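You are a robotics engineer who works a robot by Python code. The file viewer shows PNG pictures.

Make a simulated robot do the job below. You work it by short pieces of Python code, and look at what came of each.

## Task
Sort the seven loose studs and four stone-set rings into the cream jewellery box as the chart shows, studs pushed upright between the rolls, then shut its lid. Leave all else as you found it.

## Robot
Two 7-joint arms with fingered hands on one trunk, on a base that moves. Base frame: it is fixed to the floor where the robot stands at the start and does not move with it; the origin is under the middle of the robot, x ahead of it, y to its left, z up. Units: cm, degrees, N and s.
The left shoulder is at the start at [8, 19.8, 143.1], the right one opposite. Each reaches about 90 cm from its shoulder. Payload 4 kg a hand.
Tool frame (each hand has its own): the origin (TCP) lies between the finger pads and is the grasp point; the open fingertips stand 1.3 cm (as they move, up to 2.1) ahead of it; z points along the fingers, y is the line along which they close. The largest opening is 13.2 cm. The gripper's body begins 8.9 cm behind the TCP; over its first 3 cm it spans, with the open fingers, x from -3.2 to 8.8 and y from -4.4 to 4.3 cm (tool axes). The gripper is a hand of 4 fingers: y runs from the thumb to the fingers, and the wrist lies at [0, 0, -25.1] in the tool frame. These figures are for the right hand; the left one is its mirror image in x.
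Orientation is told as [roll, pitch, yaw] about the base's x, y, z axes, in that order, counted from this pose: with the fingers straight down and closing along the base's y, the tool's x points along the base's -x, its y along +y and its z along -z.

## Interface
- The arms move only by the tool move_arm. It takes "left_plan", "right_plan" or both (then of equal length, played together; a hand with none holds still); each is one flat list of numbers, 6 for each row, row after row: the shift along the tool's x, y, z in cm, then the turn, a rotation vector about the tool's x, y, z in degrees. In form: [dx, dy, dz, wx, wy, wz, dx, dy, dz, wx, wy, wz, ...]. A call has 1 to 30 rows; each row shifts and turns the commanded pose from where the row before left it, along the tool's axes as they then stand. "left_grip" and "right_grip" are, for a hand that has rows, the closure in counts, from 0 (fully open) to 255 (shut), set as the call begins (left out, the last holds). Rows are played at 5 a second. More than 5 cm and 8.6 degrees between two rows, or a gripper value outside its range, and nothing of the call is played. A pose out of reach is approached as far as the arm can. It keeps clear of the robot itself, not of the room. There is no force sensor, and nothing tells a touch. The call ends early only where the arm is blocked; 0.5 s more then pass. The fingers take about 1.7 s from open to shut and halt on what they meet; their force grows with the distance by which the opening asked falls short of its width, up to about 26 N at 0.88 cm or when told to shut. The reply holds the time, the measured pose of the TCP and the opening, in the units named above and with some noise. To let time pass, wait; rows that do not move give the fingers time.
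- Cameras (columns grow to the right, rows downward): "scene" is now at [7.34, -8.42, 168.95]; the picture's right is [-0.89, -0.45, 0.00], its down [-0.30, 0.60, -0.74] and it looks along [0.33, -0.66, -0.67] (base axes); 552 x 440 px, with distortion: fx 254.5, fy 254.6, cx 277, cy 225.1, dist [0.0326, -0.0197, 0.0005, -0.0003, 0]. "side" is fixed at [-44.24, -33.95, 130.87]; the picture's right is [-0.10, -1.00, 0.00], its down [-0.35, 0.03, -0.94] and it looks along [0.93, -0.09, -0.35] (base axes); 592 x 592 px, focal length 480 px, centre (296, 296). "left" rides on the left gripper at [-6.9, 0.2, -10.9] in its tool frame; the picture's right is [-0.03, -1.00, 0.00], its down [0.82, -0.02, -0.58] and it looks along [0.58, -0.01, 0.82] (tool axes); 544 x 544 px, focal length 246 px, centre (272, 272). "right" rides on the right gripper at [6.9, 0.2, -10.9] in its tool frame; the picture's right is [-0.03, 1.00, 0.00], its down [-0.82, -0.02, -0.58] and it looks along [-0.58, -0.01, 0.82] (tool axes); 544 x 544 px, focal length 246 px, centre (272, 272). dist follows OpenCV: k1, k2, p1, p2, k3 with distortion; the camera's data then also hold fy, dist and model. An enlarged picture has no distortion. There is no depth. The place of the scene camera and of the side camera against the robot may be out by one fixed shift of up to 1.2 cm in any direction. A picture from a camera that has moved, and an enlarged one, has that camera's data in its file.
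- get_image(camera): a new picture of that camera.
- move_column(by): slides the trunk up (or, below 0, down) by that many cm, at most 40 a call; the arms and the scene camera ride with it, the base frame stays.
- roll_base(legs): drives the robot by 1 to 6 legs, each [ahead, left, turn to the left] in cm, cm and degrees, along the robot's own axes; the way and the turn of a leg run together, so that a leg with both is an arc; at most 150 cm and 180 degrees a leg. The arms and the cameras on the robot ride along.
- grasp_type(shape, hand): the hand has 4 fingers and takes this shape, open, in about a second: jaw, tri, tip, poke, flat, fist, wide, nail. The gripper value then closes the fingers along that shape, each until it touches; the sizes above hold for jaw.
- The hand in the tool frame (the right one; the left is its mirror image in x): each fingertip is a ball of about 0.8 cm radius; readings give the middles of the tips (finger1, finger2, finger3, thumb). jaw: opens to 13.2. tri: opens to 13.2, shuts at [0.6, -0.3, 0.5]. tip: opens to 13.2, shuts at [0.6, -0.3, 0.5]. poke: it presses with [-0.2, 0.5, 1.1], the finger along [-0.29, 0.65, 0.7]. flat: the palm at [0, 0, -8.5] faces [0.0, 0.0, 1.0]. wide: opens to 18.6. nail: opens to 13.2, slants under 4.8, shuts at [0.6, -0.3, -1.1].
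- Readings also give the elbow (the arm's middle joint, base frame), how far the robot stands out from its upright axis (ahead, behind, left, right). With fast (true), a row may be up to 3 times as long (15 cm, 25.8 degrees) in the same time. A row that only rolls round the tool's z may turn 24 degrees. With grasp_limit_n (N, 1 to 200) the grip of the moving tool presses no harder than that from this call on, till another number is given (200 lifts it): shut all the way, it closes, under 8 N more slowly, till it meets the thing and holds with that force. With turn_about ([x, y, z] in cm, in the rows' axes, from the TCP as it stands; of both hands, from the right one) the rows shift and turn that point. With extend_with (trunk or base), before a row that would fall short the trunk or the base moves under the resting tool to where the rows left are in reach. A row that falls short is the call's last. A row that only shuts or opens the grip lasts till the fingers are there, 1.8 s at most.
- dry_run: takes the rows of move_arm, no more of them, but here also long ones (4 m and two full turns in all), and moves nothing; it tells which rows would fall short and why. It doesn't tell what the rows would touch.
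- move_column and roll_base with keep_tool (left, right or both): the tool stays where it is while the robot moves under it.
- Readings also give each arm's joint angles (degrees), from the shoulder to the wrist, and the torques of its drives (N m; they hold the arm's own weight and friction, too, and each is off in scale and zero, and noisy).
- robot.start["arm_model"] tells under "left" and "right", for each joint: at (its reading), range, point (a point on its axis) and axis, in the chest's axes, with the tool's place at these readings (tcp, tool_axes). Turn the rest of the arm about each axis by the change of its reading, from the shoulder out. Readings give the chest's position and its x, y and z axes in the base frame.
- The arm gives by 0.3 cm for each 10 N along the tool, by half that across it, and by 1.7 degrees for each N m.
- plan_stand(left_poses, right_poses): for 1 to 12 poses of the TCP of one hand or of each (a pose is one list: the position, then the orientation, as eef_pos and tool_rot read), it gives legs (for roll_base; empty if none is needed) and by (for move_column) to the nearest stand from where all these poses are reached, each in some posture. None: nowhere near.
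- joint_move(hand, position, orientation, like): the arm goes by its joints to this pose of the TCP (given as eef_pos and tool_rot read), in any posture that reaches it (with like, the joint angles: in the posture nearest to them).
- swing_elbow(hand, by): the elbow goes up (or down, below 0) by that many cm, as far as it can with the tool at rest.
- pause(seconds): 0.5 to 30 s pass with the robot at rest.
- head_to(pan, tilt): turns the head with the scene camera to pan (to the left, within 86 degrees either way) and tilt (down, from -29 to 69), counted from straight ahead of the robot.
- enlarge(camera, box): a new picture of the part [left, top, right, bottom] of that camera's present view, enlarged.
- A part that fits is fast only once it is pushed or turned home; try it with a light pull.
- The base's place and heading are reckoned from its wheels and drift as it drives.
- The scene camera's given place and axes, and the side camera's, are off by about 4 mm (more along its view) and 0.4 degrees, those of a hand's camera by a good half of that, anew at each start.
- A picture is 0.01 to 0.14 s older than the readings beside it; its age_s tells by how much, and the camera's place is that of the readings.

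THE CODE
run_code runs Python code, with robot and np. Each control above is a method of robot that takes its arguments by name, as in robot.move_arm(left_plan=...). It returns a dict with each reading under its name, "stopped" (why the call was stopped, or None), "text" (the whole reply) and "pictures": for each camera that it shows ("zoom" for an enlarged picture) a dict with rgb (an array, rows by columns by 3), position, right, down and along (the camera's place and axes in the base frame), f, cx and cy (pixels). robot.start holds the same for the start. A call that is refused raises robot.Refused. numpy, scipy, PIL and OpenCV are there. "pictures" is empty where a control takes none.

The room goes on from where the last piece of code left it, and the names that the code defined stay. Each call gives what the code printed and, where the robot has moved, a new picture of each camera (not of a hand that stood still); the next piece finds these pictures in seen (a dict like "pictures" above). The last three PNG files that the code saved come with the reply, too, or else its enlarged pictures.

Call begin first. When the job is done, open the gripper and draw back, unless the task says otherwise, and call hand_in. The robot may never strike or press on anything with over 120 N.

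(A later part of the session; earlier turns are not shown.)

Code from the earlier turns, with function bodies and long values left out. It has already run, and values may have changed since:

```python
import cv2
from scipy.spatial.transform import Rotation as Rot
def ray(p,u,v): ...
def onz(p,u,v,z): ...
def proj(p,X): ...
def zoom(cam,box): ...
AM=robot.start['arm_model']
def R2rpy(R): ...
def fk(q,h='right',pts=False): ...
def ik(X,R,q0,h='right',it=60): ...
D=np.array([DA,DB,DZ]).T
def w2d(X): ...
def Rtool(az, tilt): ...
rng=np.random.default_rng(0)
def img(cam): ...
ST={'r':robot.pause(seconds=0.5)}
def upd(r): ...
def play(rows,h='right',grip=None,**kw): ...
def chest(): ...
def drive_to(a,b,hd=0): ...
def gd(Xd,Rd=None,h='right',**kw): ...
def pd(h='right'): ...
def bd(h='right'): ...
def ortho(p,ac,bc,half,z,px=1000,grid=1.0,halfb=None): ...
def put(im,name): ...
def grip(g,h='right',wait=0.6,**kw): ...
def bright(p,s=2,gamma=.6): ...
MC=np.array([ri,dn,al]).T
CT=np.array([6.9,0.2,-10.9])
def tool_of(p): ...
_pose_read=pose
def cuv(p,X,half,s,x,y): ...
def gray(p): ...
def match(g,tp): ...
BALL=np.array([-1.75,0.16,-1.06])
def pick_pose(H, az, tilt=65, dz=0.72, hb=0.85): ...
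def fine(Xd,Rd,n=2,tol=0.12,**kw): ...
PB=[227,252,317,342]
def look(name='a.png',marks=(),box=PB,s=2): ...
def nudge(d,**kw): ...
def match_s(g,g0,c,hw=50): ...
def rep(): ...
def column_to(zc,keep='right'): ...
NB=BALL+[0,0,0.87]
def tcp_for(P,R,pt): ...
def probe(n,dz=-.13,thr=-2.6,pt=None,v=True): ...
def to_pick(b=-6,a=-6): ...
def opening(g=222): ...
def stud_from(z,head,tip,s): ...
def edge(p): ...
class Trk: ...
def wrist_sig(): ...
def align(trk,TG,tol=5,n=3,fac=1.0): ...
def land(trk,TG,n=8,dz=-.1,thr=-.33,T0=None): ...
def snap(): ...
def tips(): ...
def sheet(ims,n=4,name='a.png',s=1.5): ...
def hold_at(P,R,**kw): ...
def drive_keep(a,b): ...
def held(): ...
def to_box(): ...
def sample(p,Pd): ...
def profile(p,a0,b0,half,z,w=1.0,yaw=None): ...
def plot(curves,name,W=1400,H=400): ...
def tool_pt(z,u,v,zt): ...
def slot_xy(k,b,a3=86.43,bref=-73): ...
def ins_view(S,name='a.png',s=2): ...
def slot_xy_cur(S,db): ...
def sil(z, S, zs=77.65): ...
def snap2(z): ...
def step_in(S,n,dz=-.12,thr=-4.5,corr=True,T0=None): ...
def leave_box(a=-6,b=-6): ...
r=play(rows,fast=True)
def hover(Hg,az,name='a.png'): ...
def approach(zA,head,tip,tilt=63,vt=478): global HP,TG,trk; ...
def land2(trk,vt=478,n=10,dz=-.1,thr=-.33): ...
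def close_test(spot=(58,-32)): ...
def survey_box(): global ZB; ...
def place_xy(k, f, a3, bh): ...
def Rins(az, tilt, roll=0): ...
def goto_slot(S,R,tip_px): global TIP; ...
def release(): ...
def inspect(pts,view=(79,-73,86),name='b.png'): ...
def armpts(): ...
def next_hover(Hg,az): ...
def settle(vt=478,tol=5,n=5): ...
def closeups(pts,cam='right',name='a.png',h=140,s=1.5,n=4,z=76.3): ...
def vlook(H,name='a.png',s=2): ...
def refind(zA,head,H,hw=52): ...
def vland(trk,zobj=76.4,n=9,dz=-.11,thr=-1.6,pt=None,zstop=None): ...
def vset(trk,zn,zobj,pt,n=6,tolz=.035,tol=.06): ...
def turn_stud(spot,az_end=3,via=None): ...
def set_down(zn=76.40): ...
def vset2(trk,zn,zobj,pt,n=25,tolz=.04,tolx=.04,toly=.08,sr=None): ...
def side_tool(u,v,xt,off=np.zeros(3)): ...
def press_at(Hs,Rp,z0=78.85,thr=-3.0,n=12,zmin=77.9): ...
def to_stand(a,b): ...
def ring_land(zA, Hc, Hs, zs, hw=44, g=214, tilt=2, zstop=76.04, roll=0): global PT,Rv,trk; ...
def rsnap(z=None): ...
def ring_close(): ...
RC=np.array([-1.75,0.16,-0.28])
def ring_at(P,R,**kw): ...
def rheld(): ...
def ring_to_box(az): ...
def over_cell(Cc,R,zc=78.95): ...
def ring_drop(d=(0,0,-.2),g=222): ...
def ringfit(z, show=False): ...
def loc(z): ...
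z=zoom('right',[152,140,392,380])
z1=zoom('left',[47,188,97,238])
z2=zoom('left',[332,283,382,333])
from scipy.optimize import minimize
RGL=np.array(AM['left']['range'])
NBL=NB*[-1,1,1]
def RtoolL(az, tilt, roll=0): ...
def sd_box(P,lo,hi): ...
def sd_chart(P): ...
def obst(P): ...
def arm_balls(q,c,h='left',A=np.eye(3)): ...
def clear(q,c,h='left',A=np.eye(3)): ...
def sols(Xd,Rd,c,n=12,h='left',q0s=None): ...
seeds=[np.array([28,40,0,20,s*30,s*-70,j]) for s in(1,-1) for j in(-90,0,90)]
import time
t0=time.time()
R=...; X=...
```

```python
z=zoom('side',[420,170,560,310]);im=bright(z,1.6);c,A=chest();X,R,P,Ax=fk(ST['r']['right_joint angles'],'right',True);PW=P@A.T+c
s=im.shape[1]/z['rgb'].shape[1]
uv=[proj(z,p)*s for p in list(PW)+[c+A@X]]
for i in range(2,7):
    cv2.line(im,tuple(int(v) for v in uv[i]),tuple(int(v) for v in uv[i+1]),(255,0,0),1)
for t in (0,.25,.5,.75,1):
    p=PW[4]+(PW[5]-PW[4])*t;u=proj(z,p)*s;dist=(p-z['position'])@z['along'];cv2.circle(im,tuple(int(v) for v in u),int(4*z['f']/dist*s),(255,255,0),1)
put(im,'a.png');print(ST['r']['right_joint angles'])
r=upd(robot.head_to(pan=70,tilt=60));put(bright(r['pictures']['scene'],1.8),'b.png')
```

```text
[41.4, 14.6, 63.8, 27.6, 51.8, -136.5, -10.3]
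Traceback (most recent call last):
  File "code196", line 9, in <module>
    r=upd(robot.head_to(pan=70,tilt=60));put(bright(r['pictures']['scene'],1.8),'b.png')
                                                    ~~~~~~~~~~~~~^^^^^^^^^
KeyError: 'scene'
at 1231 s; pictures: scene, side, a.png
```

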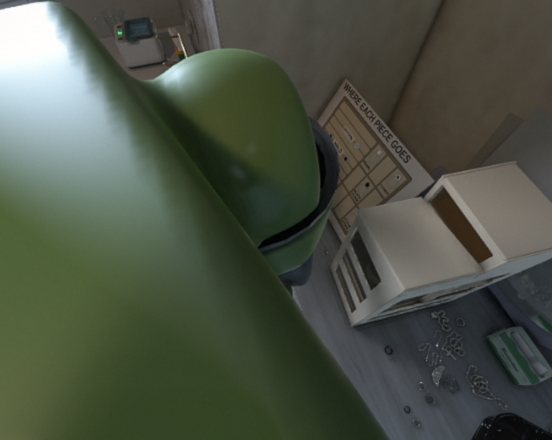

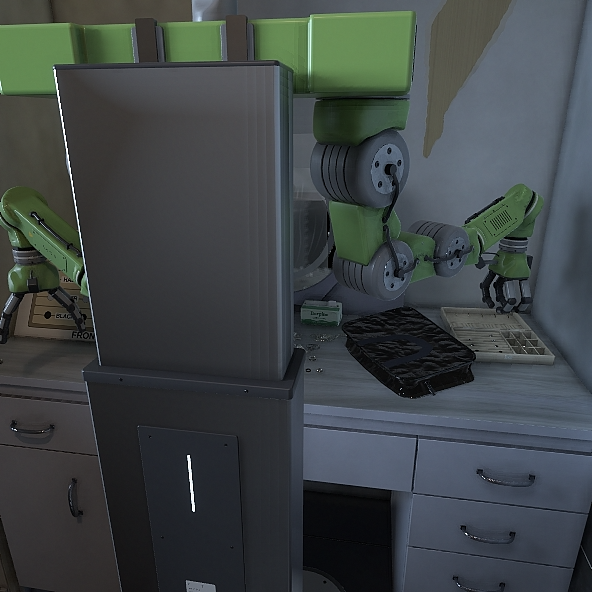

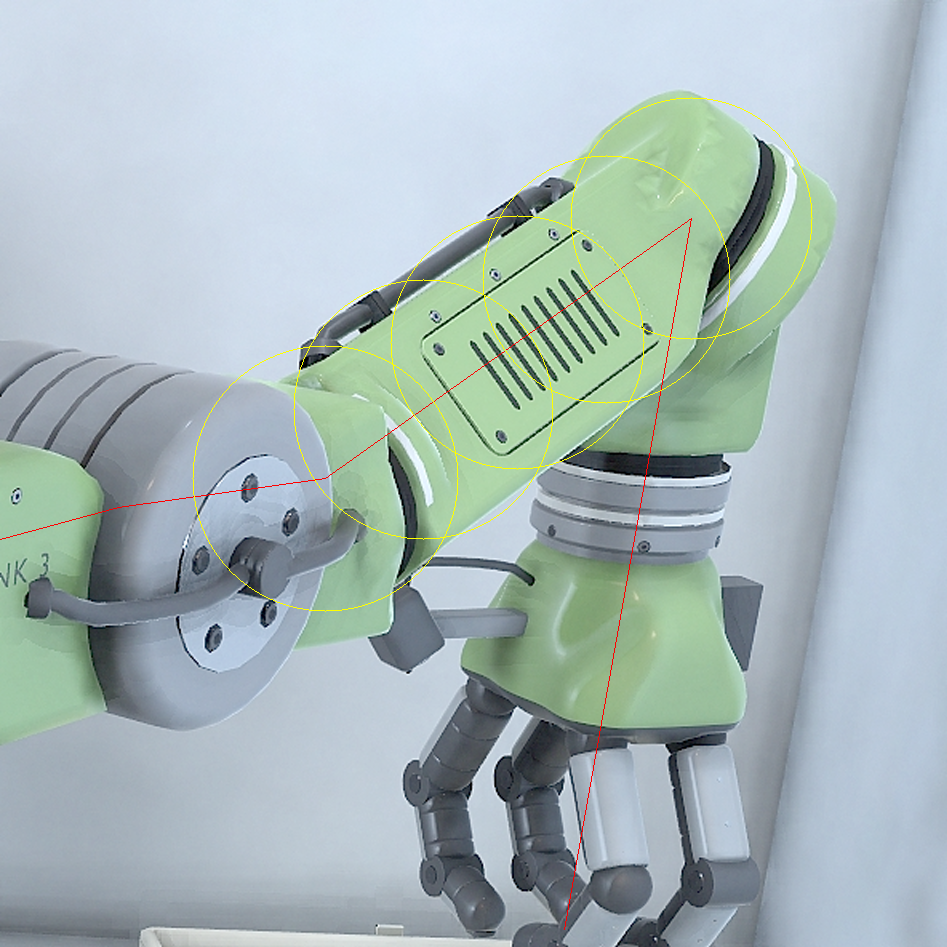

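```python
upd(robot.head_to(pan=-15,tilt=69))
def arm_balls(q,c,h='left',A=np.eye(3)):
    X,R,P,Ax=fk(q,h,True);P=P@A.T+c;X=A@X+c;R=A@R;Ax=Ax@A.T;pts=[];rad=[];nm=[]
    def seg(p,q_,r0,r1,n,name):
        for t in np.linspace(0,1,n): pts.append(p+(q_-p)*t);rad.append(r0+(r1-r0)*t);nm.append(name)
    seg(P[1],P[2],8.5,8.5,5,'up');seg(P[2],P[3],8.5,7,5,'mid');seg(P[3],P[4],7,4.7,4,'elb');seg(P[4],P[5],4.2,4.0,18,'fore');seg(P[5],X-R[:,2]*10,4.6,4.7,6,'hand')
    sx=-1 if h=='left' else 1
    pts.append(X+R@[sx*6.5,0,-11]);rad.append(3);nm.append('cam')
    for s in(-1,1):
        for x in(-1.8,1.8): pts.append(X+R@[x,s*5.3,-4.5]);rad.append(1.4);nm.append('kn')
    return np.array(pts),np.array(rad),nm,X,R
def Rz(d): return Rot.from_euler('z',d,degrees=True).as_matrix()
def best(h,base,hd,az,tilt,q0,zr=(120,142),mg=4):
    A=Rz(hd);R=RtoolL(az,tilt) if h=='left' else Rtool(az,tilt);X=np.array([95,29.3,76])-R@(NBL if h=='left' else NB)
    def con(v):
        x,r=fk(v[:7],h);return np.r_[A@x+[*base,v[7]]-X,20*Rot.from_matrix(A@r@R.T).as_rotvec()]
    def f(v):
        P,r,nm,_,_=arm_balls(v[:7],np.array([*base,v[7]]),h,A);d=sd_chart(P)-r;return np.log(np.exp(-3*d).sum())/3
    q,e=ik(A.T@(X-[*base,zr[1]-3]),A.T@R,q0,h)
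    o=minimize(f,np.r_[q,zr[1]-3],method='SLSQP',bounds=[(a+mg,b-mg) for a,b in RGL]+[zr],constraints={'type':'eq','fun':con},options={'maxiter':80})
    return o.x.round(1),round(np.abs(con(o.x)).max(),2),clear(o.x[:7],np.array([*base,o.x[7]]),h,A)
print(AM['right']['range'])
for az,tilt in((90,2),(135,8),(135,15),(180,8)):
    print(az,tilt)
    print(' A',best('left',(45,-14.5),0,az,tilt,[28,50,-10,10,20,-70,0]))
    print(' B',best('right',(38,-14.5),90,az,tilt,[-45,50,-10,10,20,-70,0]))
    print(' C',best('right',(23,20),90,az,tilt,[90,-60,-20,40,20,70,0]))
```

```text
[[-107.0, 107.0], [-66.0, 124.0], [-26.0, 95.0], [2.0, 147.0], [-164.0, 164.0], [-164.0, 164.0], [-172.0, 172.0]]
90 2
 A (array([  41.4,  -18.4,   91. ,   10.1, -160. ,  109. ,  -92.5,  142. ]), np.float64(26.9), {'chart': (1.3, 'kn'), 'org': (10.2, 'mid'), 'wallL': (13.0, 'hand'), 'wallB': (11.0, 'kn'), 'board': (1.6, 'kn')})
 B (array([  53.7,   63.9,  -22. ,   32.4, -160. ,   96.4, -168. ,  138.8]), np.float64(17.13), {'chart': (2.4, 'kn'), 'org': (2.7, 'mid'), 'wallL': (6.5, 'cam'), 'wallB': (3.0, 'hand'), 'board': (0.8, 'fore')})
 C (array([  87.4,   60.7,  -12.1,    6. ,  160. ,   60.3, -168. ,  139. ]), np.float64(8.15), {'chart': (0.6, 'fore'), 'org': (19.0, 'elb'), 'wallL': (11.9, 'cam'), 'wallB': (8.3, 'kn'), 'board': (4.4, 'kn')})
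135 8
 A (array([  27.8,   39. ,   11. ,    6. ,   10. ,  -69. , -138.9,  142. ]), np.float64(0.0), {'chart': (0.8, 'fore'), 'org': (7.5, 'mid'), 'wallL': (13.4, 'cam'), 'wallB': (10.6, 'hand'), 'board': (5.4, 'hand')})
 B (array([  64.5,   52. ,  -12.1,   86.4, -141.2,  160. , -123.6,  120. ]), np.float64(37.51), {'chart': (-5.1, 'elb'), 'org': (-10.0, 'mid'), 'wallL': (18.1, 'cam'), 'wallB': (0.9, 'hand'), 'board': (-8.2, 'hand')})
 C (array([ 90. ,  70.3, -22. ,   6. ,  26. , -70.8, -28.9, 135.8]), np.float64(0.0), {'chart': (0.5, 'fore'), 'org': (17.4, 'elb'), 'wallL': (13.6, 'cam'), 'wallB': (10.8, 'hand'), 'board': (5.3, 'hand')})
135 15
 A (array([  24.5,   65.1,  -22. ,    6. ,    0.7,  -65.3, -131.2,  140.1]), np.float64(0.0), {'chart': (2.8, 'fore'), 'org': (8.5, 'elb'), 'wallL': (14.3, 'kn'), 'wallB': (8.4, 'hand'), 'board': (2.4, 'hand')})
 B (array([  65.2,   46.4,  -12.1,   94.1, -139. ,  160. , -118.6,  120. ]), np.float64(35.86), {'chart': (-4.4, 'elb'), 'org': (-11.4, 'mid'), 'wallL': (20.0, 'cam'), 'wallB': (3.2, 'hand'), 'board': (-6.3, 'hand')})
 C (array([  94.6,   69.9,  -22. ,    8.9,  160. ,   59.1, -168. ,  138.8]), np.float64(26.28), {'chart': (3.7, 'fore'), 'org': (14.0, 'hand'), 'wallL': (14.1, 'up'), 'wallB': (5.7, 'kn'), 'board': (-2.0, 'kn')})
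180 8
 A (array([ 28.9,  65.1, -22. ,   6. ,  13.3, -65.9, -98. , 140.5]), np.float64(0.0), {'chart': (2.1, 'fore'), 'org': (10.6, 'elb'), 'wallL': (14.3, 'kn'), 'wallB': (10.2, 'hand'), 'board': (6.2, 'kn')})
 B (array([  58.7,   54.3,  -12.1,   76.2, -138.8,  160. , -124.6,  120. ]), np.float64(37.38), {'chart': (-5.2, 'elb'), 'org': (-8.9, 'mid'), 'wallL': (13.1, 'cam'), 'wallB': (1.3, 'hand'), 'board': (-3.7, 'fore')})
 C (array([-93. , -62. , -22. ,  42.3, 160. , -56.8, -67.7, 138. ]), np.float64(9.22), {'chart': (4.8, 'cam'), 'org': (11.4, 'kn'), 'wallL': (13.3, 'up'), 'wallB': (9.7, 'kn'), 'board': (0.2, 'kn')})
at 1233 s; pictures: scene, side
```

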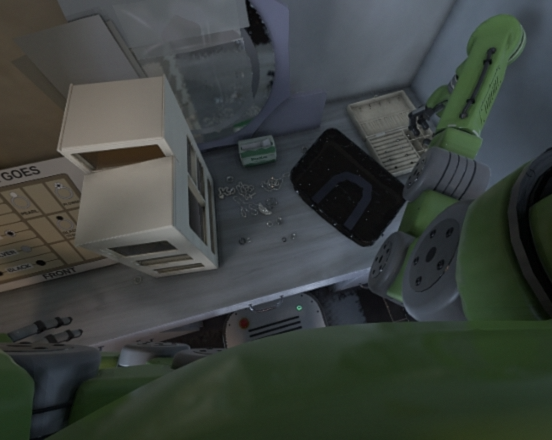

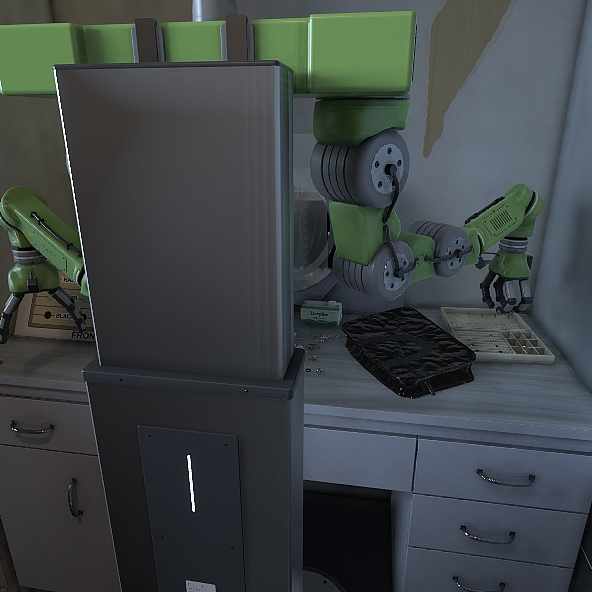

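```python
def bestn(h,base,hd,az,tilt,q4,zr=(120,142),mg=4):
    out=[]
    for j5,j6 in((20,-70),(-20,70),(150,70),(-150,-70)):
        for j7 in(-100,100):
            x,e,cl=best(h,base,hd,az,tilt,list(q4)+[j5,j6,j7],zr,mg)
            if e<.1: out.append((cl['chart'][0],x,cl));break
    out.sort(key=lambda a:-a[0]);return out[0] if out else None
t0=time.time()
for az,tilt in((90,2),(135,10),(180,8)):
    print(az,tilt)
    print(' A',bestn('left',(45,-14.5),0,az,tilt,[28,50,-10,10]))
    print(' B',bestn('right',(38,-14.5),90,az,tilt,[45,50,-10,10]))
    print(' C',bestn('right',(23,20),90,az,tilt,[-90,-60,-20,40]))
print(time.time()-t0)
```

```text
90 2
 A (0.1, array([ 30.5,  37. ,  13.9,   6. , 160. ,  65.6, -47.2, 141.8]), {'chart': (0.1, 'fore'), 'org': (8.1, 'mid'), 'wallL': (10.3, 'cam'), 'wallB': (9.6, 'kn'), 'board': (7.7, 'hand')})
 B (1.0, array([ 45.3,  68.4, -22. ,   6. ,  17.8, -59.7,  59.6, 137.5]), {'chart': (1.0, 'fore'), 'org': (5.9, 'mid'), 'wallL': (10.3, 'cam'), 'wallB': (10.0, 'kn'), 'board': (7.8, 'hand')})
 C (1.4, array([-92.5, -58.2, -18.7,  36.9,  -9.1,  46.5, 168. , 138.1]), {'chart': (1.4, 'fore'), 'org': (19.0, 'mid'), 'wallL': (10.3, 'cam'), 'wallB': (10.0, 'kn'), 'board': (7.8, 'hand')})
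135 10
 A (1.3, array([ 26.8,  43.3,   5.4,   6. , 149.9,  68.6,   5.6, 142. ]), {'chart': (1.3, 'fore'), 'org': (7.6, 'mid'), 'wallL': (13.7, 'cam'), 'wallB': (9.9, 'hand'), 'board': (4.5, 'hand')})
 B (2.2, array([ 49. ,  67.6, -22. ,   6. ,  29.3, -62.1,   5.1, 138.2]), {'chart': (2.2, 'fore'), 'org': (4.9, 'elb'), 'wallL': (13.9, 'cam'), 'wallB': (10.2, 'hand'), 'board': (4.4, 'hand')})
 C (2.5, array([ -89.4,  -62. ,  -22. ,   42.6, -155.5,  -57.2,  -36.8,  134.5]), {'chart': (2.5, 'fore'), 'org': (17.1, 'mid'), 'wallL': (13.9, 'cam'), 'wallB': (10.2, 'hand'), 'board': (4.4, 'hand')})
180 8
 A (2.1, array([ 28.9,  65.1, -22. ,   6. , 157.3,  65.9,  46. , 140.5]), {'chart': (2.1, 'fore'), 'org': (10.6, 'elb'), 'wallL': (14.3, 'kn'), 'wallB': (10.2, 'hand'), 'board': (6.2, 'kn')})
 B (2.1, array([ 47.5,  69.5, -22. ,   6. ,  25.6, -70.1, -31.7, 136.5]), {'chart': (2.1, 'fore'), 'org': (5.1, 'mid'), 'wallL': (14.7, 'kn'), 'wallB': (10.2, 'hand'), 'board': (5.9, 'hand')})
 C (2.6, array([-91.3, -62. , -22. ,  42.5, -15.3,  57.9,  75.7, 134.6]), {'chart': (2.6, 'fore'), 'org': (17.4, 'kn'), 'wallL': (13.8, 'up'), 'wallB': (10.1, 'hand'), 'board': (5.9, 'hand')})
58.121447801589966
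at 1233 s; pictures: none, as the robot has not moved
```

```python
def planar(j2,j3,j4):
    X,R,P,Ax=fk([0,j2,j3,j4,0,0,0],'left',True);return P-P[1]
for j3,j4 in((25,6),(15,6),(5,6),(-8,6),(-22,6),(15,20),(0,30)):
    P=planar(0,j3,j4);L=np.linalg.norm(P[5]);ph=np.degrees(np.arctan2(P[5][0],-P[5][2]));s='j3 %d j4 %d L %.1f |'%(j3,j4,L)
    for Wp in((97,27),(99.5,25),(101,24),(103,24),(105,24)):
        S=np.array([45+7.9,5.3]);d=np.array(Wp)-S;hh=np.linalg.norm(d);v=np.sqrt(L*L-hh*hh);zc=min(100.5+v,143);j2=np.degrees(np.arctan2(hh,v))-ph
        q=[np.degrees(np.arctan2(d[1],d[0])),j2,j3,j4,0,0,0];Pp,r,nm,_,_=arm_balls(q,np.array([45,-14.5,100.5+v]));m=[n in('fore','elb') for n in nm]
        s+='  z%.1f c%.1f'%(100.5+v,(sd_chart(Pp)-r)[m].min())
    print(s)
```

```text
j3 25 j4 6 L 62.9 |  z139.7 c-0.0  z137.8 c0.6  z136.4 c0.9  z133.5 c0.9  z130.3 c0.5
j3 15 j4 6 L 63.8 |  z141.1 c0.5  z139.3 c1.4  z137.9 c1.8  z135.2 c1.9  z132.1 c1.8
j3 5 j4 6 L 64.3 |  z141.9 c1.0  z140.1 c2.1  z138.8 c2.5  z136.2 c2.8  z133.2 c2.9
j3 -8 j4 6 L 64.4 |  z142.1 c1.6  z140.3 c2.7  z139.0 c3.3  z136.4 c3.7  z133.4 c3.9
j3 -22 j4 6 L 63.8 |  z141.2 c2.0  z139.4 c3.3  z138.0 c3.9  z135.3 c4.4  z132.2 c4.7
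j3 15 j4 20 L 63.2 |  z140.3 c-0.8  z138.4 c-0.3  z137.1 c-0.1  z134.3 c-0.3  z131.1 c-0.9
j3 0 j4 30 L 63.8 |  z141.2 c-1.0  z139.4 c-0.5  z138.0 c-0.3  z135.3 c-0.5  z132.2 c-1.1
at 1233 s; pictures: none, as the robot has not moved
```

```python
gd((80,-66,91),Rtool(110,0),step=3);column_to(135);gd((77,-51,93),Rtool(110,0),step=3);bd()
drive_to(24,-15);drive_to(8,-14.5);bd();print(pd('left')[0].round(1),ST['r']['left_joint angles'],ST['r']['stands out'])
print(CT,MC)
```

```text
t 1240.6 None right desk [ 76.95 -51.13  93.02] x [-0.345  0.939 -0.004] z [ 0.001 -0.004 -1.   ] w 1.63 [[1.72, 1.7, -1.11], [-1.83, 1.65, -1.17], [-1.8, -1.65, -1.12], [1.77, -1.67, -0.94]] q [14.2, -34.2, 85.8, 55.1, 50.7, -135.6, 16.0] chest 134.42
base [ 23.86 -14.93] -0.6 None
base [  7.97 -14.14] -0.6 None
t 1244.0 None right desk [ 51.28 -43.67  92.74] x [-0.341  0.94  -0.001] z [-0.003 -0.002 -1.   ] w 1.63 [[1.72, 1.7, -1.11], [-1.83, 1.65, -1.17], [-1.8, -1.65, -1.12], [1.77, -1.67, -0.94]] q [14.2, -34.2, 85.8, 55.0, 50.7, -135.5, 16.0] chest 134.4
[ 25.2  31.1 101. ] [72.2, -59.3, 96.2, 82.4, 104.7, 164.7, -22.8] [51.0, 27.5, 54.3, 34.7]
[  6.9   0.2 -10.9] [[-2.57532324e-02 -8.16707785e-01 -5.76476509e-01]
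 [ 9.99668016e-01 -2.05822220e-02 -1.54993684e-02]
 [ 7.93287352e-04 -5.76684287e-01  8.16966709e-01]]
at 1244 s; pictures: scene, right, left, side
```

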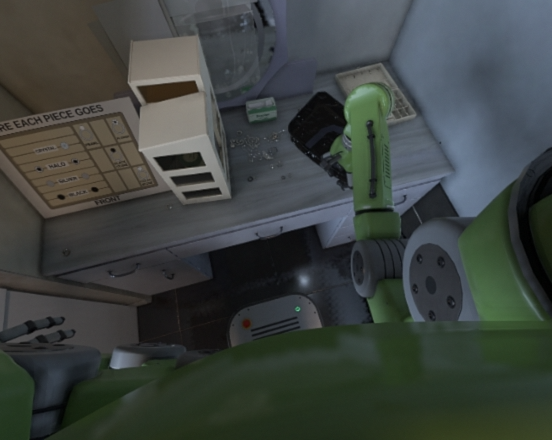

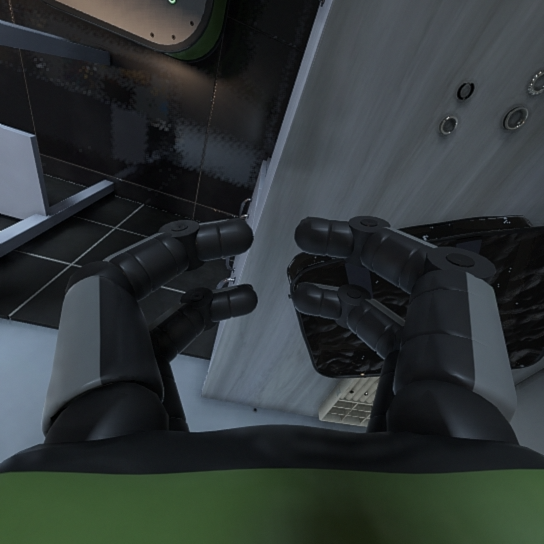

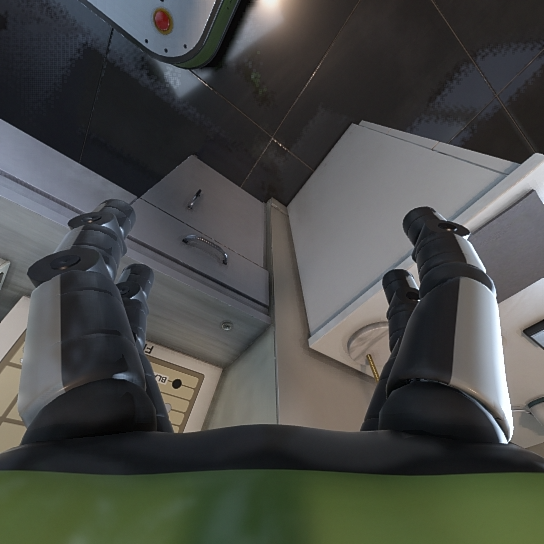

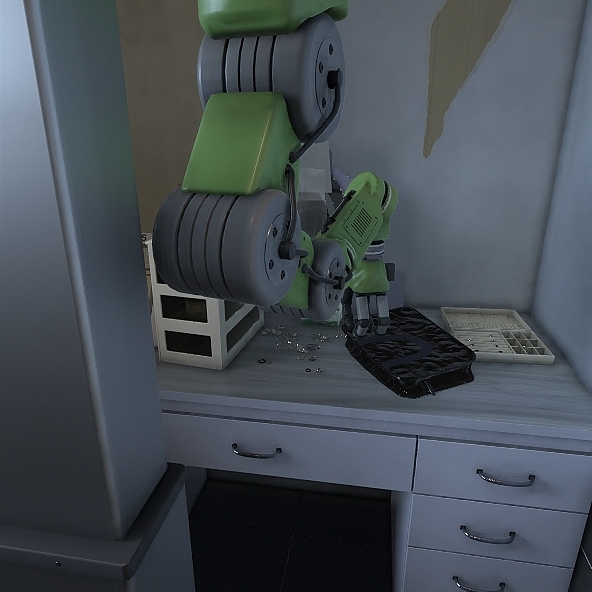

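```python
def cd():
    c,A=chest();return w2d(c),D.T@A
def ikL(Xd,Rd,q0):
    c,A=cd();return ik(A.T@(np.array(Xd,float)-c),A.T@Rd,q0,'left',100)
def pathL(q0,q1,n=9):
    c,A=cd()
    for t in np.linspace(0,1,n):
        q=np.array(q0)+(np.array(q1)-q0)*t;P,r,nm,X,R=arm_balls(q,c,'left',A);print(round(t,2),'tcp',X.round(),'bmax',(P[:,1]+r).max().round(),'zmin',(P[:,2]-r).min().round(),'amax',(P[:,0]+r).max().round())
q0=np.array(ST['r']['left_joint angles'])
q1,e=ikL((52,20,104),RtoolL(200,0),[25,-10,60,60,115,150,-20]);print(q1.round(),e);pathL(q0,q1)
q2,e=ikL((56,20,100),RtoolL(200,10),[25,-10,60,60,50,-130,-60]);print(q2.round(),e);pathL(q1,q2)
```

```text
[ 23. -27.  93.  46. 104. 162.  11.] 6.047987910580425
0.0 tcp [ 25.  31. 101.] bmax 38.0 zmin 104.0 amax 31.0
0.12 tcp [ 28.  31. 101.] bmax 38.0 zmin 104.0 amax 34.0
0.25 tcp [ 31.  31. 100.] bmax 38.0 zmin 103.0 amax 37.0
0.38 tcp [ 35.  30. 100.] bmax 37.0 zmin 103.0 amax 40.0
0.5 tcp [38. 29. 99.] bmax 36.0 zmin 102.0 amax 44.0
0.62 tcp [41. 28. 99.] bmax 35.0 zmin 102.0 amax 47.0
0.75 tcp [44. 26. 99.] bmax 33.0 zmin 102.0 amax 51.0
0.88 tcp [47. 23. 99.] bmax 30.0 zmin 102.0 amax 54.0
1.0 tcp [50. 21. 99.] bmax 27.0 zmin 102.0 amax 57.0
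[  21.   -3.   86.   25.   72. -161.  -19.] 0.00449762531946214
0.0 tcp [50. 21. 99.] bmax 27.0 zmin 102.0 amax 57.0
0.12 tcp [ 51.  36. 104.] bmax 39.0 zmin 103.0 amax 58.0
0.25 tcp [ 58.  44. 117.] bmax 43.0 zmin 109.0 amax 64.0
0.38 tcp [ 69.  42. 128.] bmax 42.0 zmin 110.0 amax 72.0
0.5 tcp [ 78.  30. 132.] bmax 35.0 zmin 110.0 amax 78.0
0.62 tcp [ 82.  16. 127.] bmax 26.0 zmin 109.0 amax 80.0
0.75 tcp [ 77.   8. 115.] bmax 26.0 zmin 109.0 amax 79.0
0.88 tcp [ 67.   9. 104.] bmax 26.0 zmin 103.0 amax 72.0
1.0 tcp [ 56.  20. 100.] bmax 27.0 zmin 103.0 amax 65.0
at 1244 s; pictures: none, as the robot has not moved
```

```python
def jq(q,h='left'):
    c,A=chest();X,R=fk(q,h);r=upd(robot.joint_move(hand=h,position=(c+A@X).tolist(),orientation=R2rpy(A@R).tolist(),like=[float(v) for v in q]));print(r['stopped'],r[h+'_joint angles'],pd(h)[0].round(1),r['chest position'][2]);return r
column_to(141,keep=None)
upd(robot.grasp_type(shape='nail',hand='left'));grip(215,h='left')
q0=np.array(ST['r']['left_joint angles'])
QS=[[25,-35,65,65,128,125,-30],[20,-35,60,65,160,25,-60],[20,-35,60,65,15,-25,-20],[22,-30,60,60,45,-110,-70]]
for q in QS:
    pathL(q0,np.array(q),5);q0=np.array(q);print()
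```

```text
0.0 tcp [ 25.  31. 108.] bmax 38.0 zmin 111.0 amax 30.0
0.25 tcp [ 29.  30. 103.] bmax 37.0 zmin 106.0 amax 35.0
0.5 tcp [33. 28. 98.] bmax 35.0 zmin 101.0 amax 41.0
0.75 tcp [38. 25. 93.] bmax 32.0 zmin 96.0 amax 46.0
1.0 tcp [42. 21. 89.] bmax 28.0 zmin 91.0 amax 50.0

0.0 tcp [42. 21. 89.] bmax 28.0 zmin 91.0 amax 50.0
0.25 tcp [48. 25. 88.] bmax 31.0 zmin 90.0 amax 54.0
0.5 tcp [55. 27. 90.] bmax 32.0 zmin 90.0 amax 60.0
0.75 tcp [62. 27. 94.] bmax 31.0 zmin 93.0 amax 65.0
1.0 tcp [ 67.  25. 101.] bmax 30.0 zmin 97.0 amax 68.0

0.0 tcp [ 67.  25. 101.] bmax 30.0 zmin 97.0 amax 68.0
0.25 tcp [ 68.  27. 107.] bmax 31.0 zmin 103.0 amax 68.0
0.5 tcp [ 69.  24. 110.] bmax 29.0 zmin 103.0 amax 68.0
0.75 tcp [ 70.  20. 107.] bmax 24.0 zmin 100.0 amax 68.0
1.0 tcp [ 68.  22. 101.] bmax 25.0 zmin 96.0 amax 68.0

0.0 tcp [ 68.  22. 101.] bmax 25.0 zmin 96.0 amax 68.0
0.25 tcp [65. 20. 94.] bmax 24.0 zmin 91.0 amax 67.0
0.5 tcp [61. 17. 89.] bmax 23.0 zmin 88.0 amax 64.0
0.75 tcp [55. 15. 86.] bmax 22.0 zmin 87.0 amax 59.0
1.0 tcp [49. 13. 85.] bmax 22.0 zmin 87.0 amax 53.0
at 1250 s; pictures: scene, right, left, side
```

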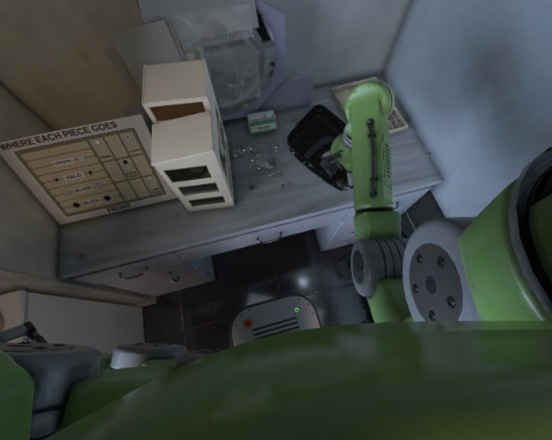

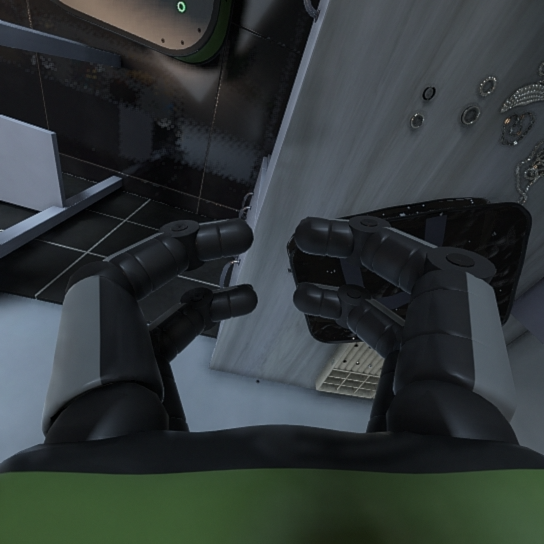

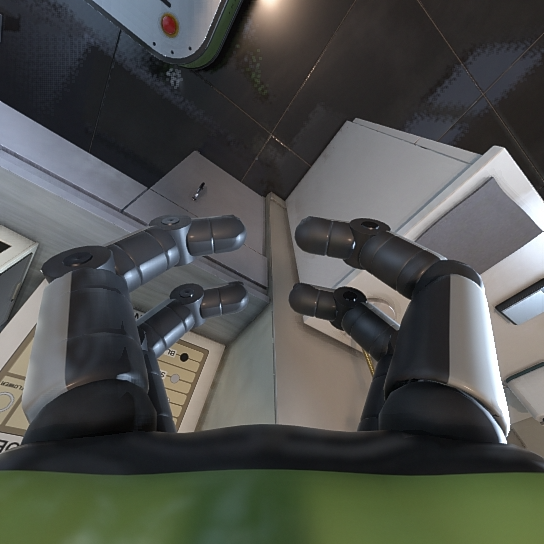

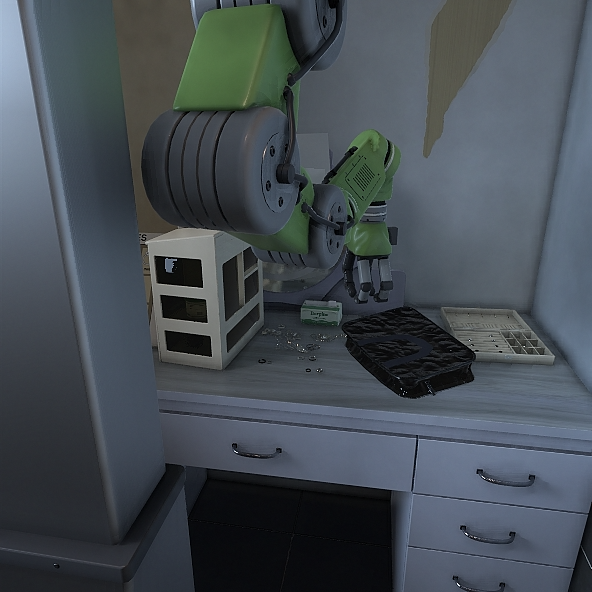

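```python
QS=[[25,-30,65,65,125,130,-30],[20,-30,60,65,158,25,-60],[20,-30,60,65,15,-25,-20],[24,-22,60,60,50,-120,-70]]
for q in QS:
    r=jq(q)
    if r['stopped'] or np.abs(np.array(r['left_joint angles'])-q).max()>25: break
print(pd('left')[1].round(2))
```

```text
None [24.9, -31.9, 68.9, 62.4, 125.5, 129.1, -29.5] [45.1 22.  91.4] 140.35
None [20.1, -27.4, 54.5, 68.3, 158.5, 25.7, -60.9] [ 70.   26.7 105.2] 141.14
None [20.1, -30.0, 59.9, 65.1, 14.9, -25.1, -19.6] [ 71.3  23.2 105.8] 141.29
None [24.0, -24.6, 65.6, 56.6, 49.4, -119.3, -70.5] [52.7 16.7 90.5] 140.55
[[ 1.    0.02  0.07]
 [ 0.03 -0.99 -0.14]
 [ 0.07  0.14 -0.99]]
at 1261 s; pictures: scene, left, side
```

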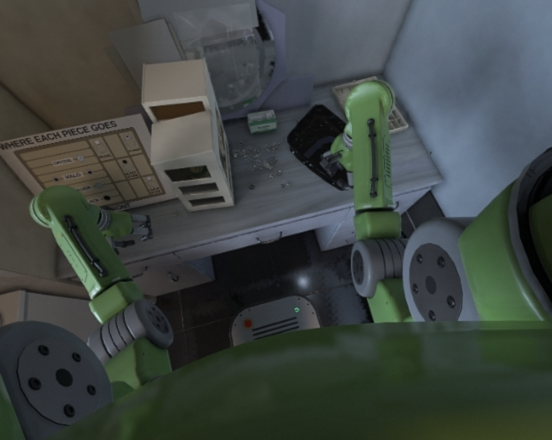

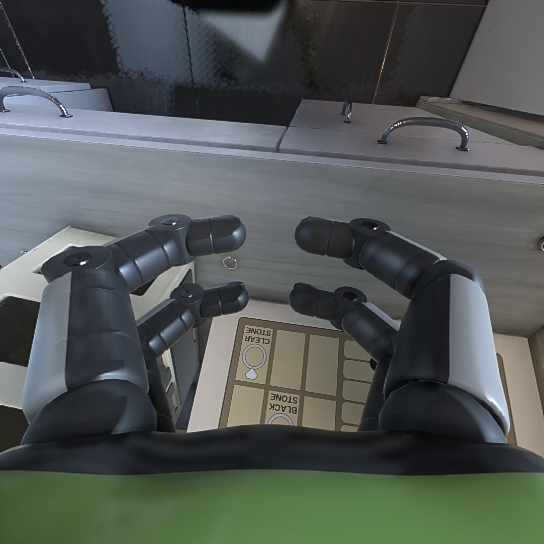

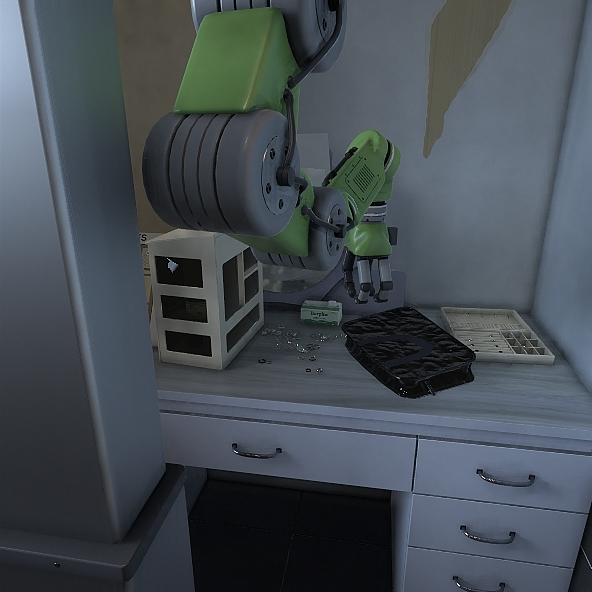

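```python
MCL=np.diag([-1,1,1])@MC@np.diag([-1,1,1]);CTL=CT*[-1,1,1]
def tool_ofL(p):
    Rc=np.array([p['right'],p['down'],p['along']]).T;U,_,Vt=np.linalg.svd(Rc);R=U@Vt@MCL.T
    return np.array(p['position'])-R@CTL,R
def pose(h='right'):
    if h=='right': return tool_of(img('right'))
    return tool_ofL(img('left'))
print(MCL.T.round(3),pose('left'),_pose_read('left'))
def LQ(): return np.array(ST['r']['left_joint angles'])
def lstat(off=(0,0)):
    c,A=cd();X,R=pd('left');cl=clear(LQ(),c+[*off,0],'left',A);print('nail',(X+R@NBL).round(2),'q',LQ(),'chest',c[2].round(2),cl['chart'],cl['org'],cl['board'],cl['wallB'])
def gl(P,R,**kw): return gd(np.array(P,float)-R@NBL,R,h='left',about=NBL,**kw)
Rp=RtoolL(135,12);c,A=cd();OFF=np.array([45,-14.5])-c[:2];T0=np.array([95,29.3])-OFF;print(T0)
gl((*T0,100),RtoolL(150,8));lstat(OFF)
for zz in(94,88,84):
    gl((*T0,zz),Rp,step=2);lstat(OFF)
```

```text
[[-0.026 -1.    -0.001]
 [ 0.817 -0.021 -0.577]
 [ 0.576 -0.015  0.817]] (array([55.09124409,  2.54548554, 90.42497382]), array([[ 0.97023691, -0.23937871,  0.03658107],
       [-0.23146359, -0.96114338, -0.15042609],
       [ 0.07116846,  0.13748176, -0.98794424]])) (array([55.25,  2.5 , 90.54]), array([[ 0.97080826, -0.23719694,  0.03562217],
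       [-0.22948935, -0.96173725, -0.14965329],
       [ 0.06975647,  0.13710974, -0.98809663]]))
[58.25095818 29.31183279]
nail [ 58.16  29.26 100.17] q [  29.     7.6   59.9   37.6   48.1 -141.2  -95.6] chest 140.58 (3.0, 'kn') (6.7, 'mid') (5.6, 'hand') (10.1, 'hand')
nail [58.41 29.52 93.77] q [  26.6   10.5   45.    43.6   34.3 -128.6 -116.9] chest 140.59 (2.4, 'kn') (4.6, 'mid') (3.5, 'hand') (9.0, 'hand')
nail [58.3  29.24 88.19] q [  26.6   12.6   36.3   42.7   27.9 -116.9 -122.7] chest 140.59 (1.1, 'cam') (4.1, 'mid') (3.5, 'hand') (9.3, 'hand')
nail [58.22 29.47 84.02] q [  26.8   16.8   28.9   39.1   23.2 -107.7 -125.8] chest 140.58 (3.1, 'cam') (4.0, 'mid') (3.7, 'hand') (9.3, 'hand')
at 1265 s; pictures: scene, left, side
```

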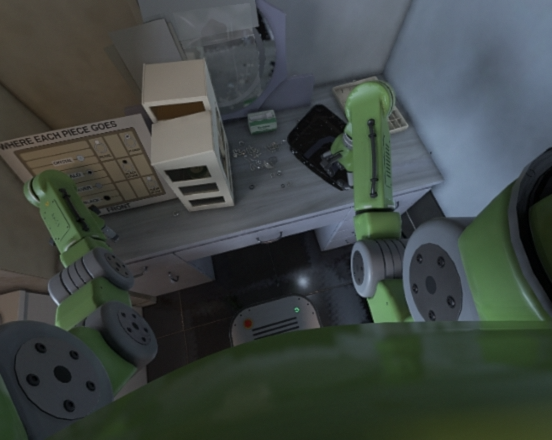

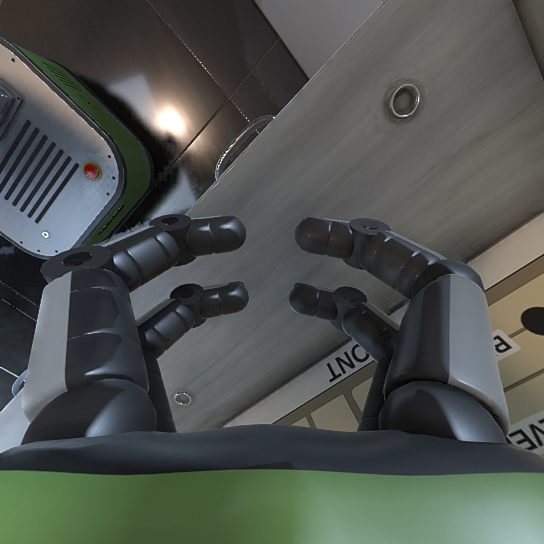

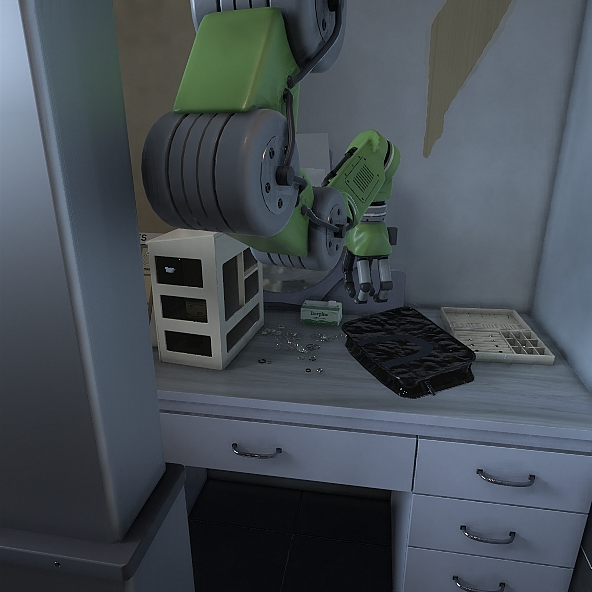

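```python
r=upd(robot.swing_elbow(hand='left',by=10));print(r['stopped']);lstat(OFF)
for zz in(81,79,78,77):
    gl((*T0,zz),Rp,step=1);lstat(OFF)
r=upd(robot.swing_elbow(hand='left',by=10));print(r['stopped']);lstat(OFF)
```

```text
None
nail [58.24 29.44 83.99] q [  26.8   18.5   30.6   28.4   18.6  -97.9 -128.9] chest 143.23 (3.0, 'cam') (5.1, 'mid') (3.8, 'hand') (9.5, 'hand')
nail [58.13 29.25 80.75] q [  26.5   23.4   23.3   26.1   15.7  -92.3 -130.5] chest 142.46 (2.8, 'fore') (4.7, 'mid') (3.7, 'hand') (9.4, 'hand')
nail [58.38 29.45 79.22] q [  26.6   26.1   18.8   26.2   14.3  -89.3 -131.3] chest 141.88 (1.6, 'fore') (4.4, 'mid') (3.6, 'hand') (9.4, 'hand')
nail [58.2  29.13 77.94] q [  26.4   26.8   16.4   27.3   14.   -88.6 -131.2] chest 141.24 (0.6, 'fore') (4.0, 'mid') (3.5, 'hand') (9.4, 'hand')
nail [58.25 29.36 76.95] q [  26.8   31.9   11.1   23.8   12.6  -84.5 -132.1] chest 141.23 (0.3, 'fore') (4.5, 'mid') (3.8, 'hand') (9.3, 'hand')
None
nail [58.42 29.44 76.87] q [  26.8   38.8    9.2   11.     8.4  -74.8 -133.8] chest 142.23 (1.7, 'fore') (6.5, 'mid') (3.7, 'hand') (9.2, 'hand')
at 1271 s; pictures: scene, left, side
```

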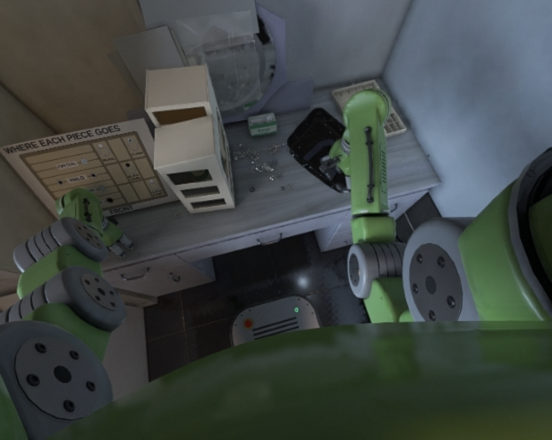

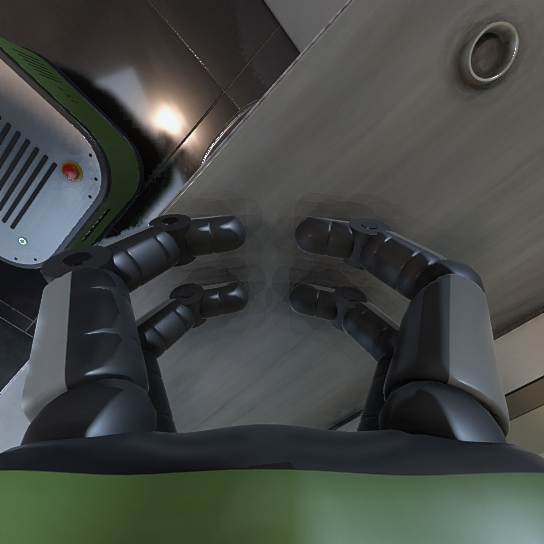

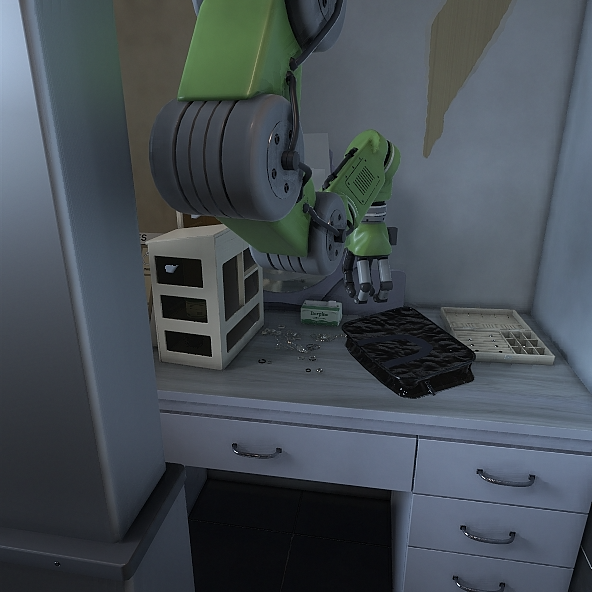

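```python
def nudgeL(d,**kw):
    X,R=pd('left');return play([np.r_[R.T@np.array(d,float),0,0,0]],'left',**kw)
def sigL(): return np.array(ST['r']['left_joint torques'][1:6])
def tipsL(): return ST['r']['left_fingertips']
nudgeL((0,0,-.4));lstat(OFF);Ts=[sigL()]
for i in range(9):
    nudgeL((0,0,-.1));lstat(OFF);d=sigL()-np.median(Ts,axis=0);Ts.append(sigL());print(d.round(2),d[:3].sum().round(1))
    if d[:3].sum()<-2.2: break
z=zoom('left',PB);put(bright(z,1.5),'a.png');print(tipsL())
```

```text
nail [58.43 29.47 76.5 ] q [  26.8   40.4    4.7   14.1    8.6  -75.2 -133.8] chest 142.11 (1.2, 'fore') (6.2, 'mid') (3.8, 'hand') (9.2, 'hand')
nail [58.2  29.6  76.26] q [  26.8   39.3    6.1   14.     8.7  -75.4 -133.8] chest 142.11 (1.1, 'fore') (6.1, 'mid') (3.8, 'hand') (9.3, 'hand')
[ 0.52 -0.02  0.57  0.    0.08] 1.1
nail [58.29 29.22 76.45] q [  26.7   39.7    5.5   14.     8.6  -75.2 -133.7] chest 142.12 (1.1, 'fore') (6.1, 'mid') (3.7, 'hand') (9.3, 'hand')
[-0.18  0.12 -0.66  0.   -0.06] -0.7
nail [58.36 29.41 76.22] q [  26.7   41.6    2.8   14.1    8.2  -74.3 -133.8] chest 142.12 (1.1, 'fore') (6.2, 'mid') (3.7, 'hand') (9.3, 'hand')
[ 0.13 -0.3   0.1   0.06 -0.07] -0.1
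nail [58.37 29.43 76.23] q [  26.7   41.1    2.    16.2    8.7  -75.4 -133.6] chest 142.14 (0.9, 'fore') (5.9, 'mid') (3.6, 'hand') (9.3, 'hand')
[ 0.04 -0.08 -0.23 -0.01  0.06] -0.3
nail [58.33 29.34 75.88] q [  26.8   41.9    0.8   16.1    8.4  -74.8 -133.8] chest 142.15 (0.8, 'fore') (6.0, 'mid') (3.7, 'hand') (9.4, 'hand')
[-0.32  0.21 -0.18  0.01 -0.1 ] -0.3
nail [58.37 29.38 75.99] q [  26.8   44.6   -2.6   15.9    7.9  -73.5 -134.1] chest 142.17 (1.1, 'fore') (6.4, 'mid') (3.8, 'hand') (9.3, 'hand')
[-1.7  -1.01 -0.45 -0.07  0.1 ] -3.2
[[-1.82, 1.84, -1.09], [1.81, 1.74, -1.11], [1.77, -1.77, -1.1], [-1.79, -1.83, -1.06]]
at 1276 s; pictures: scene, left, side, a.png
```

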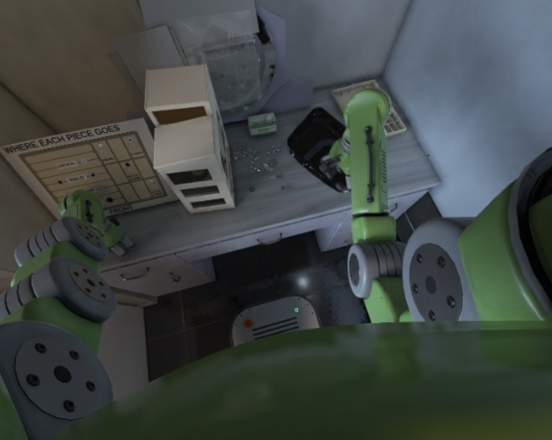

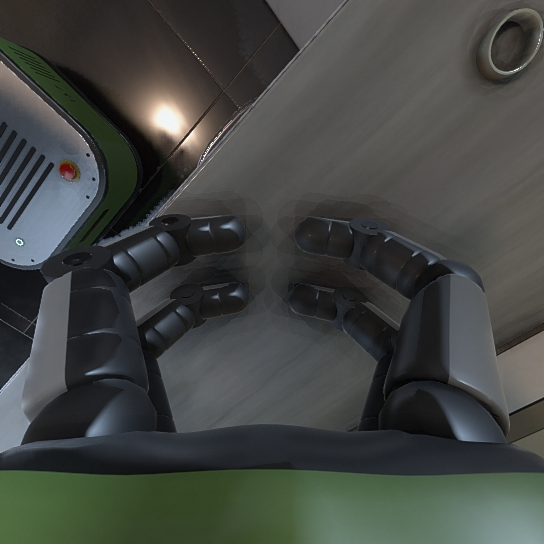

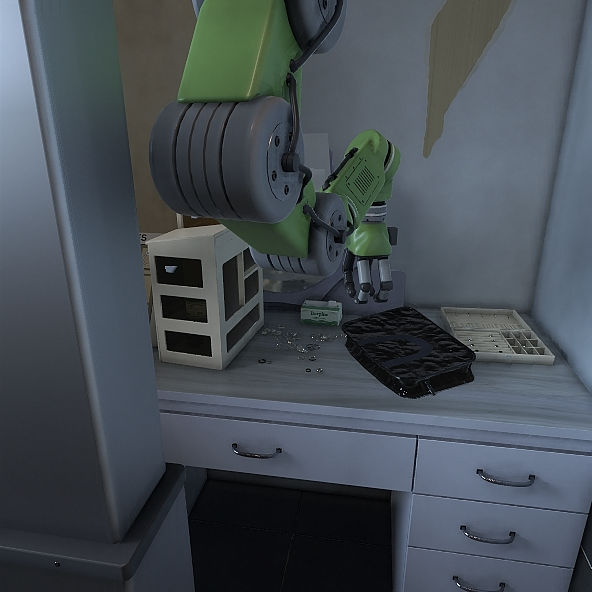

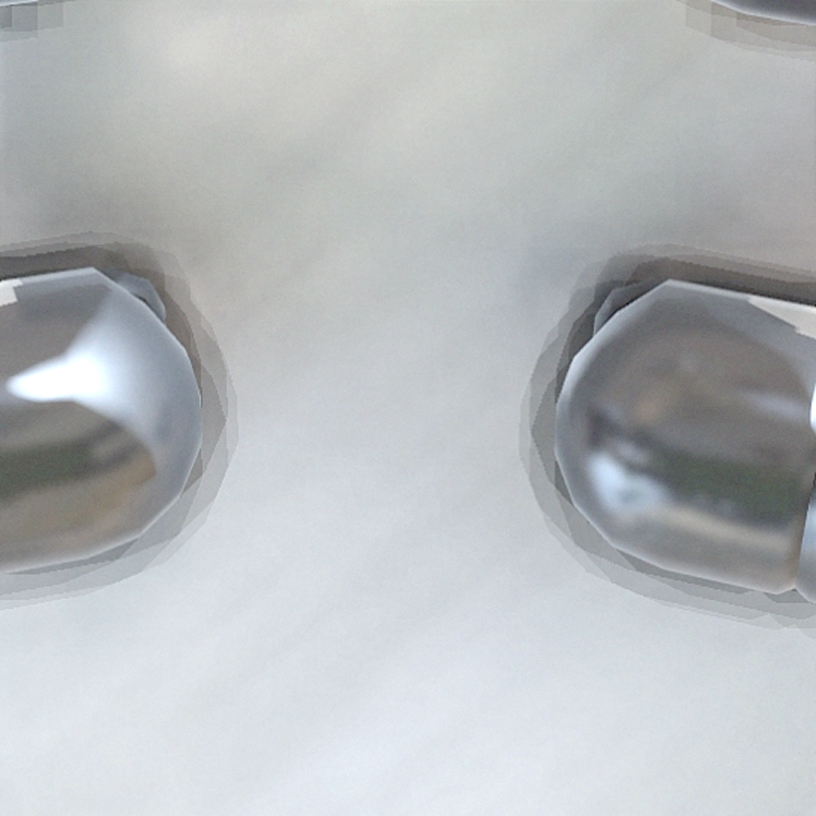

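```python
gl((*T0,78),Rp,step=.7);gl((*T0,86),Rp,step=2);lstat(OFF)
s=img('side');o=w2d(np.array(s['position']))
def raz(u,v):
    oo,d=ray(s,u,v);return D.T@d
for (u1,v1),(u2,v2),name in(((305,349),(185,465),'sleeve front-right'),((293,66),(125,0),'upper front-right')):
    d1=raz(u1,v1);d2=raz(u2,v2);o1=o[:2]-[33.87,-22.01];o2=o[:2]-[7.97,-14.14]
    t=np.linalg.solve(np.array([d1[:2],-d2[:2]]).T,o2-o1);print(name,(o1+t[0]*d1[:2]).round(1),'z',(o[2]+t[0]*d1[2]).round(1),(o[2]+t[1]*d2[2]).round(1))
gl((52,14,92),RtoolL(195,35));p=img('left');put(bright(p,1.7),'a.png');lstat()
```

```text
nail [58.22 29.33 85.93] q [  26.5   16.4   28.8   41.4   23.9 -109.8 -125.3] chest 141.72 (2.0, 'cam') (4.3, 'mid') (3.6, 'hand') (9.4, 'hand')
sleeve front-right [ -6.5 -13.5] z 99.8 99.6
upper front-right [ -4.6 -11.5] z 136.8 138.9
nail [52.02 13.96 91.89] q [  14.9   10.8   60.8    7.5   63.2 -151.2  -26.3] chest 141.19 (20.3, 'hand') (6.4, 'kn') (33.0, 'hand') (42.5, 'hand')
at 1281 s; pictures: scene, left, side, a.png
```

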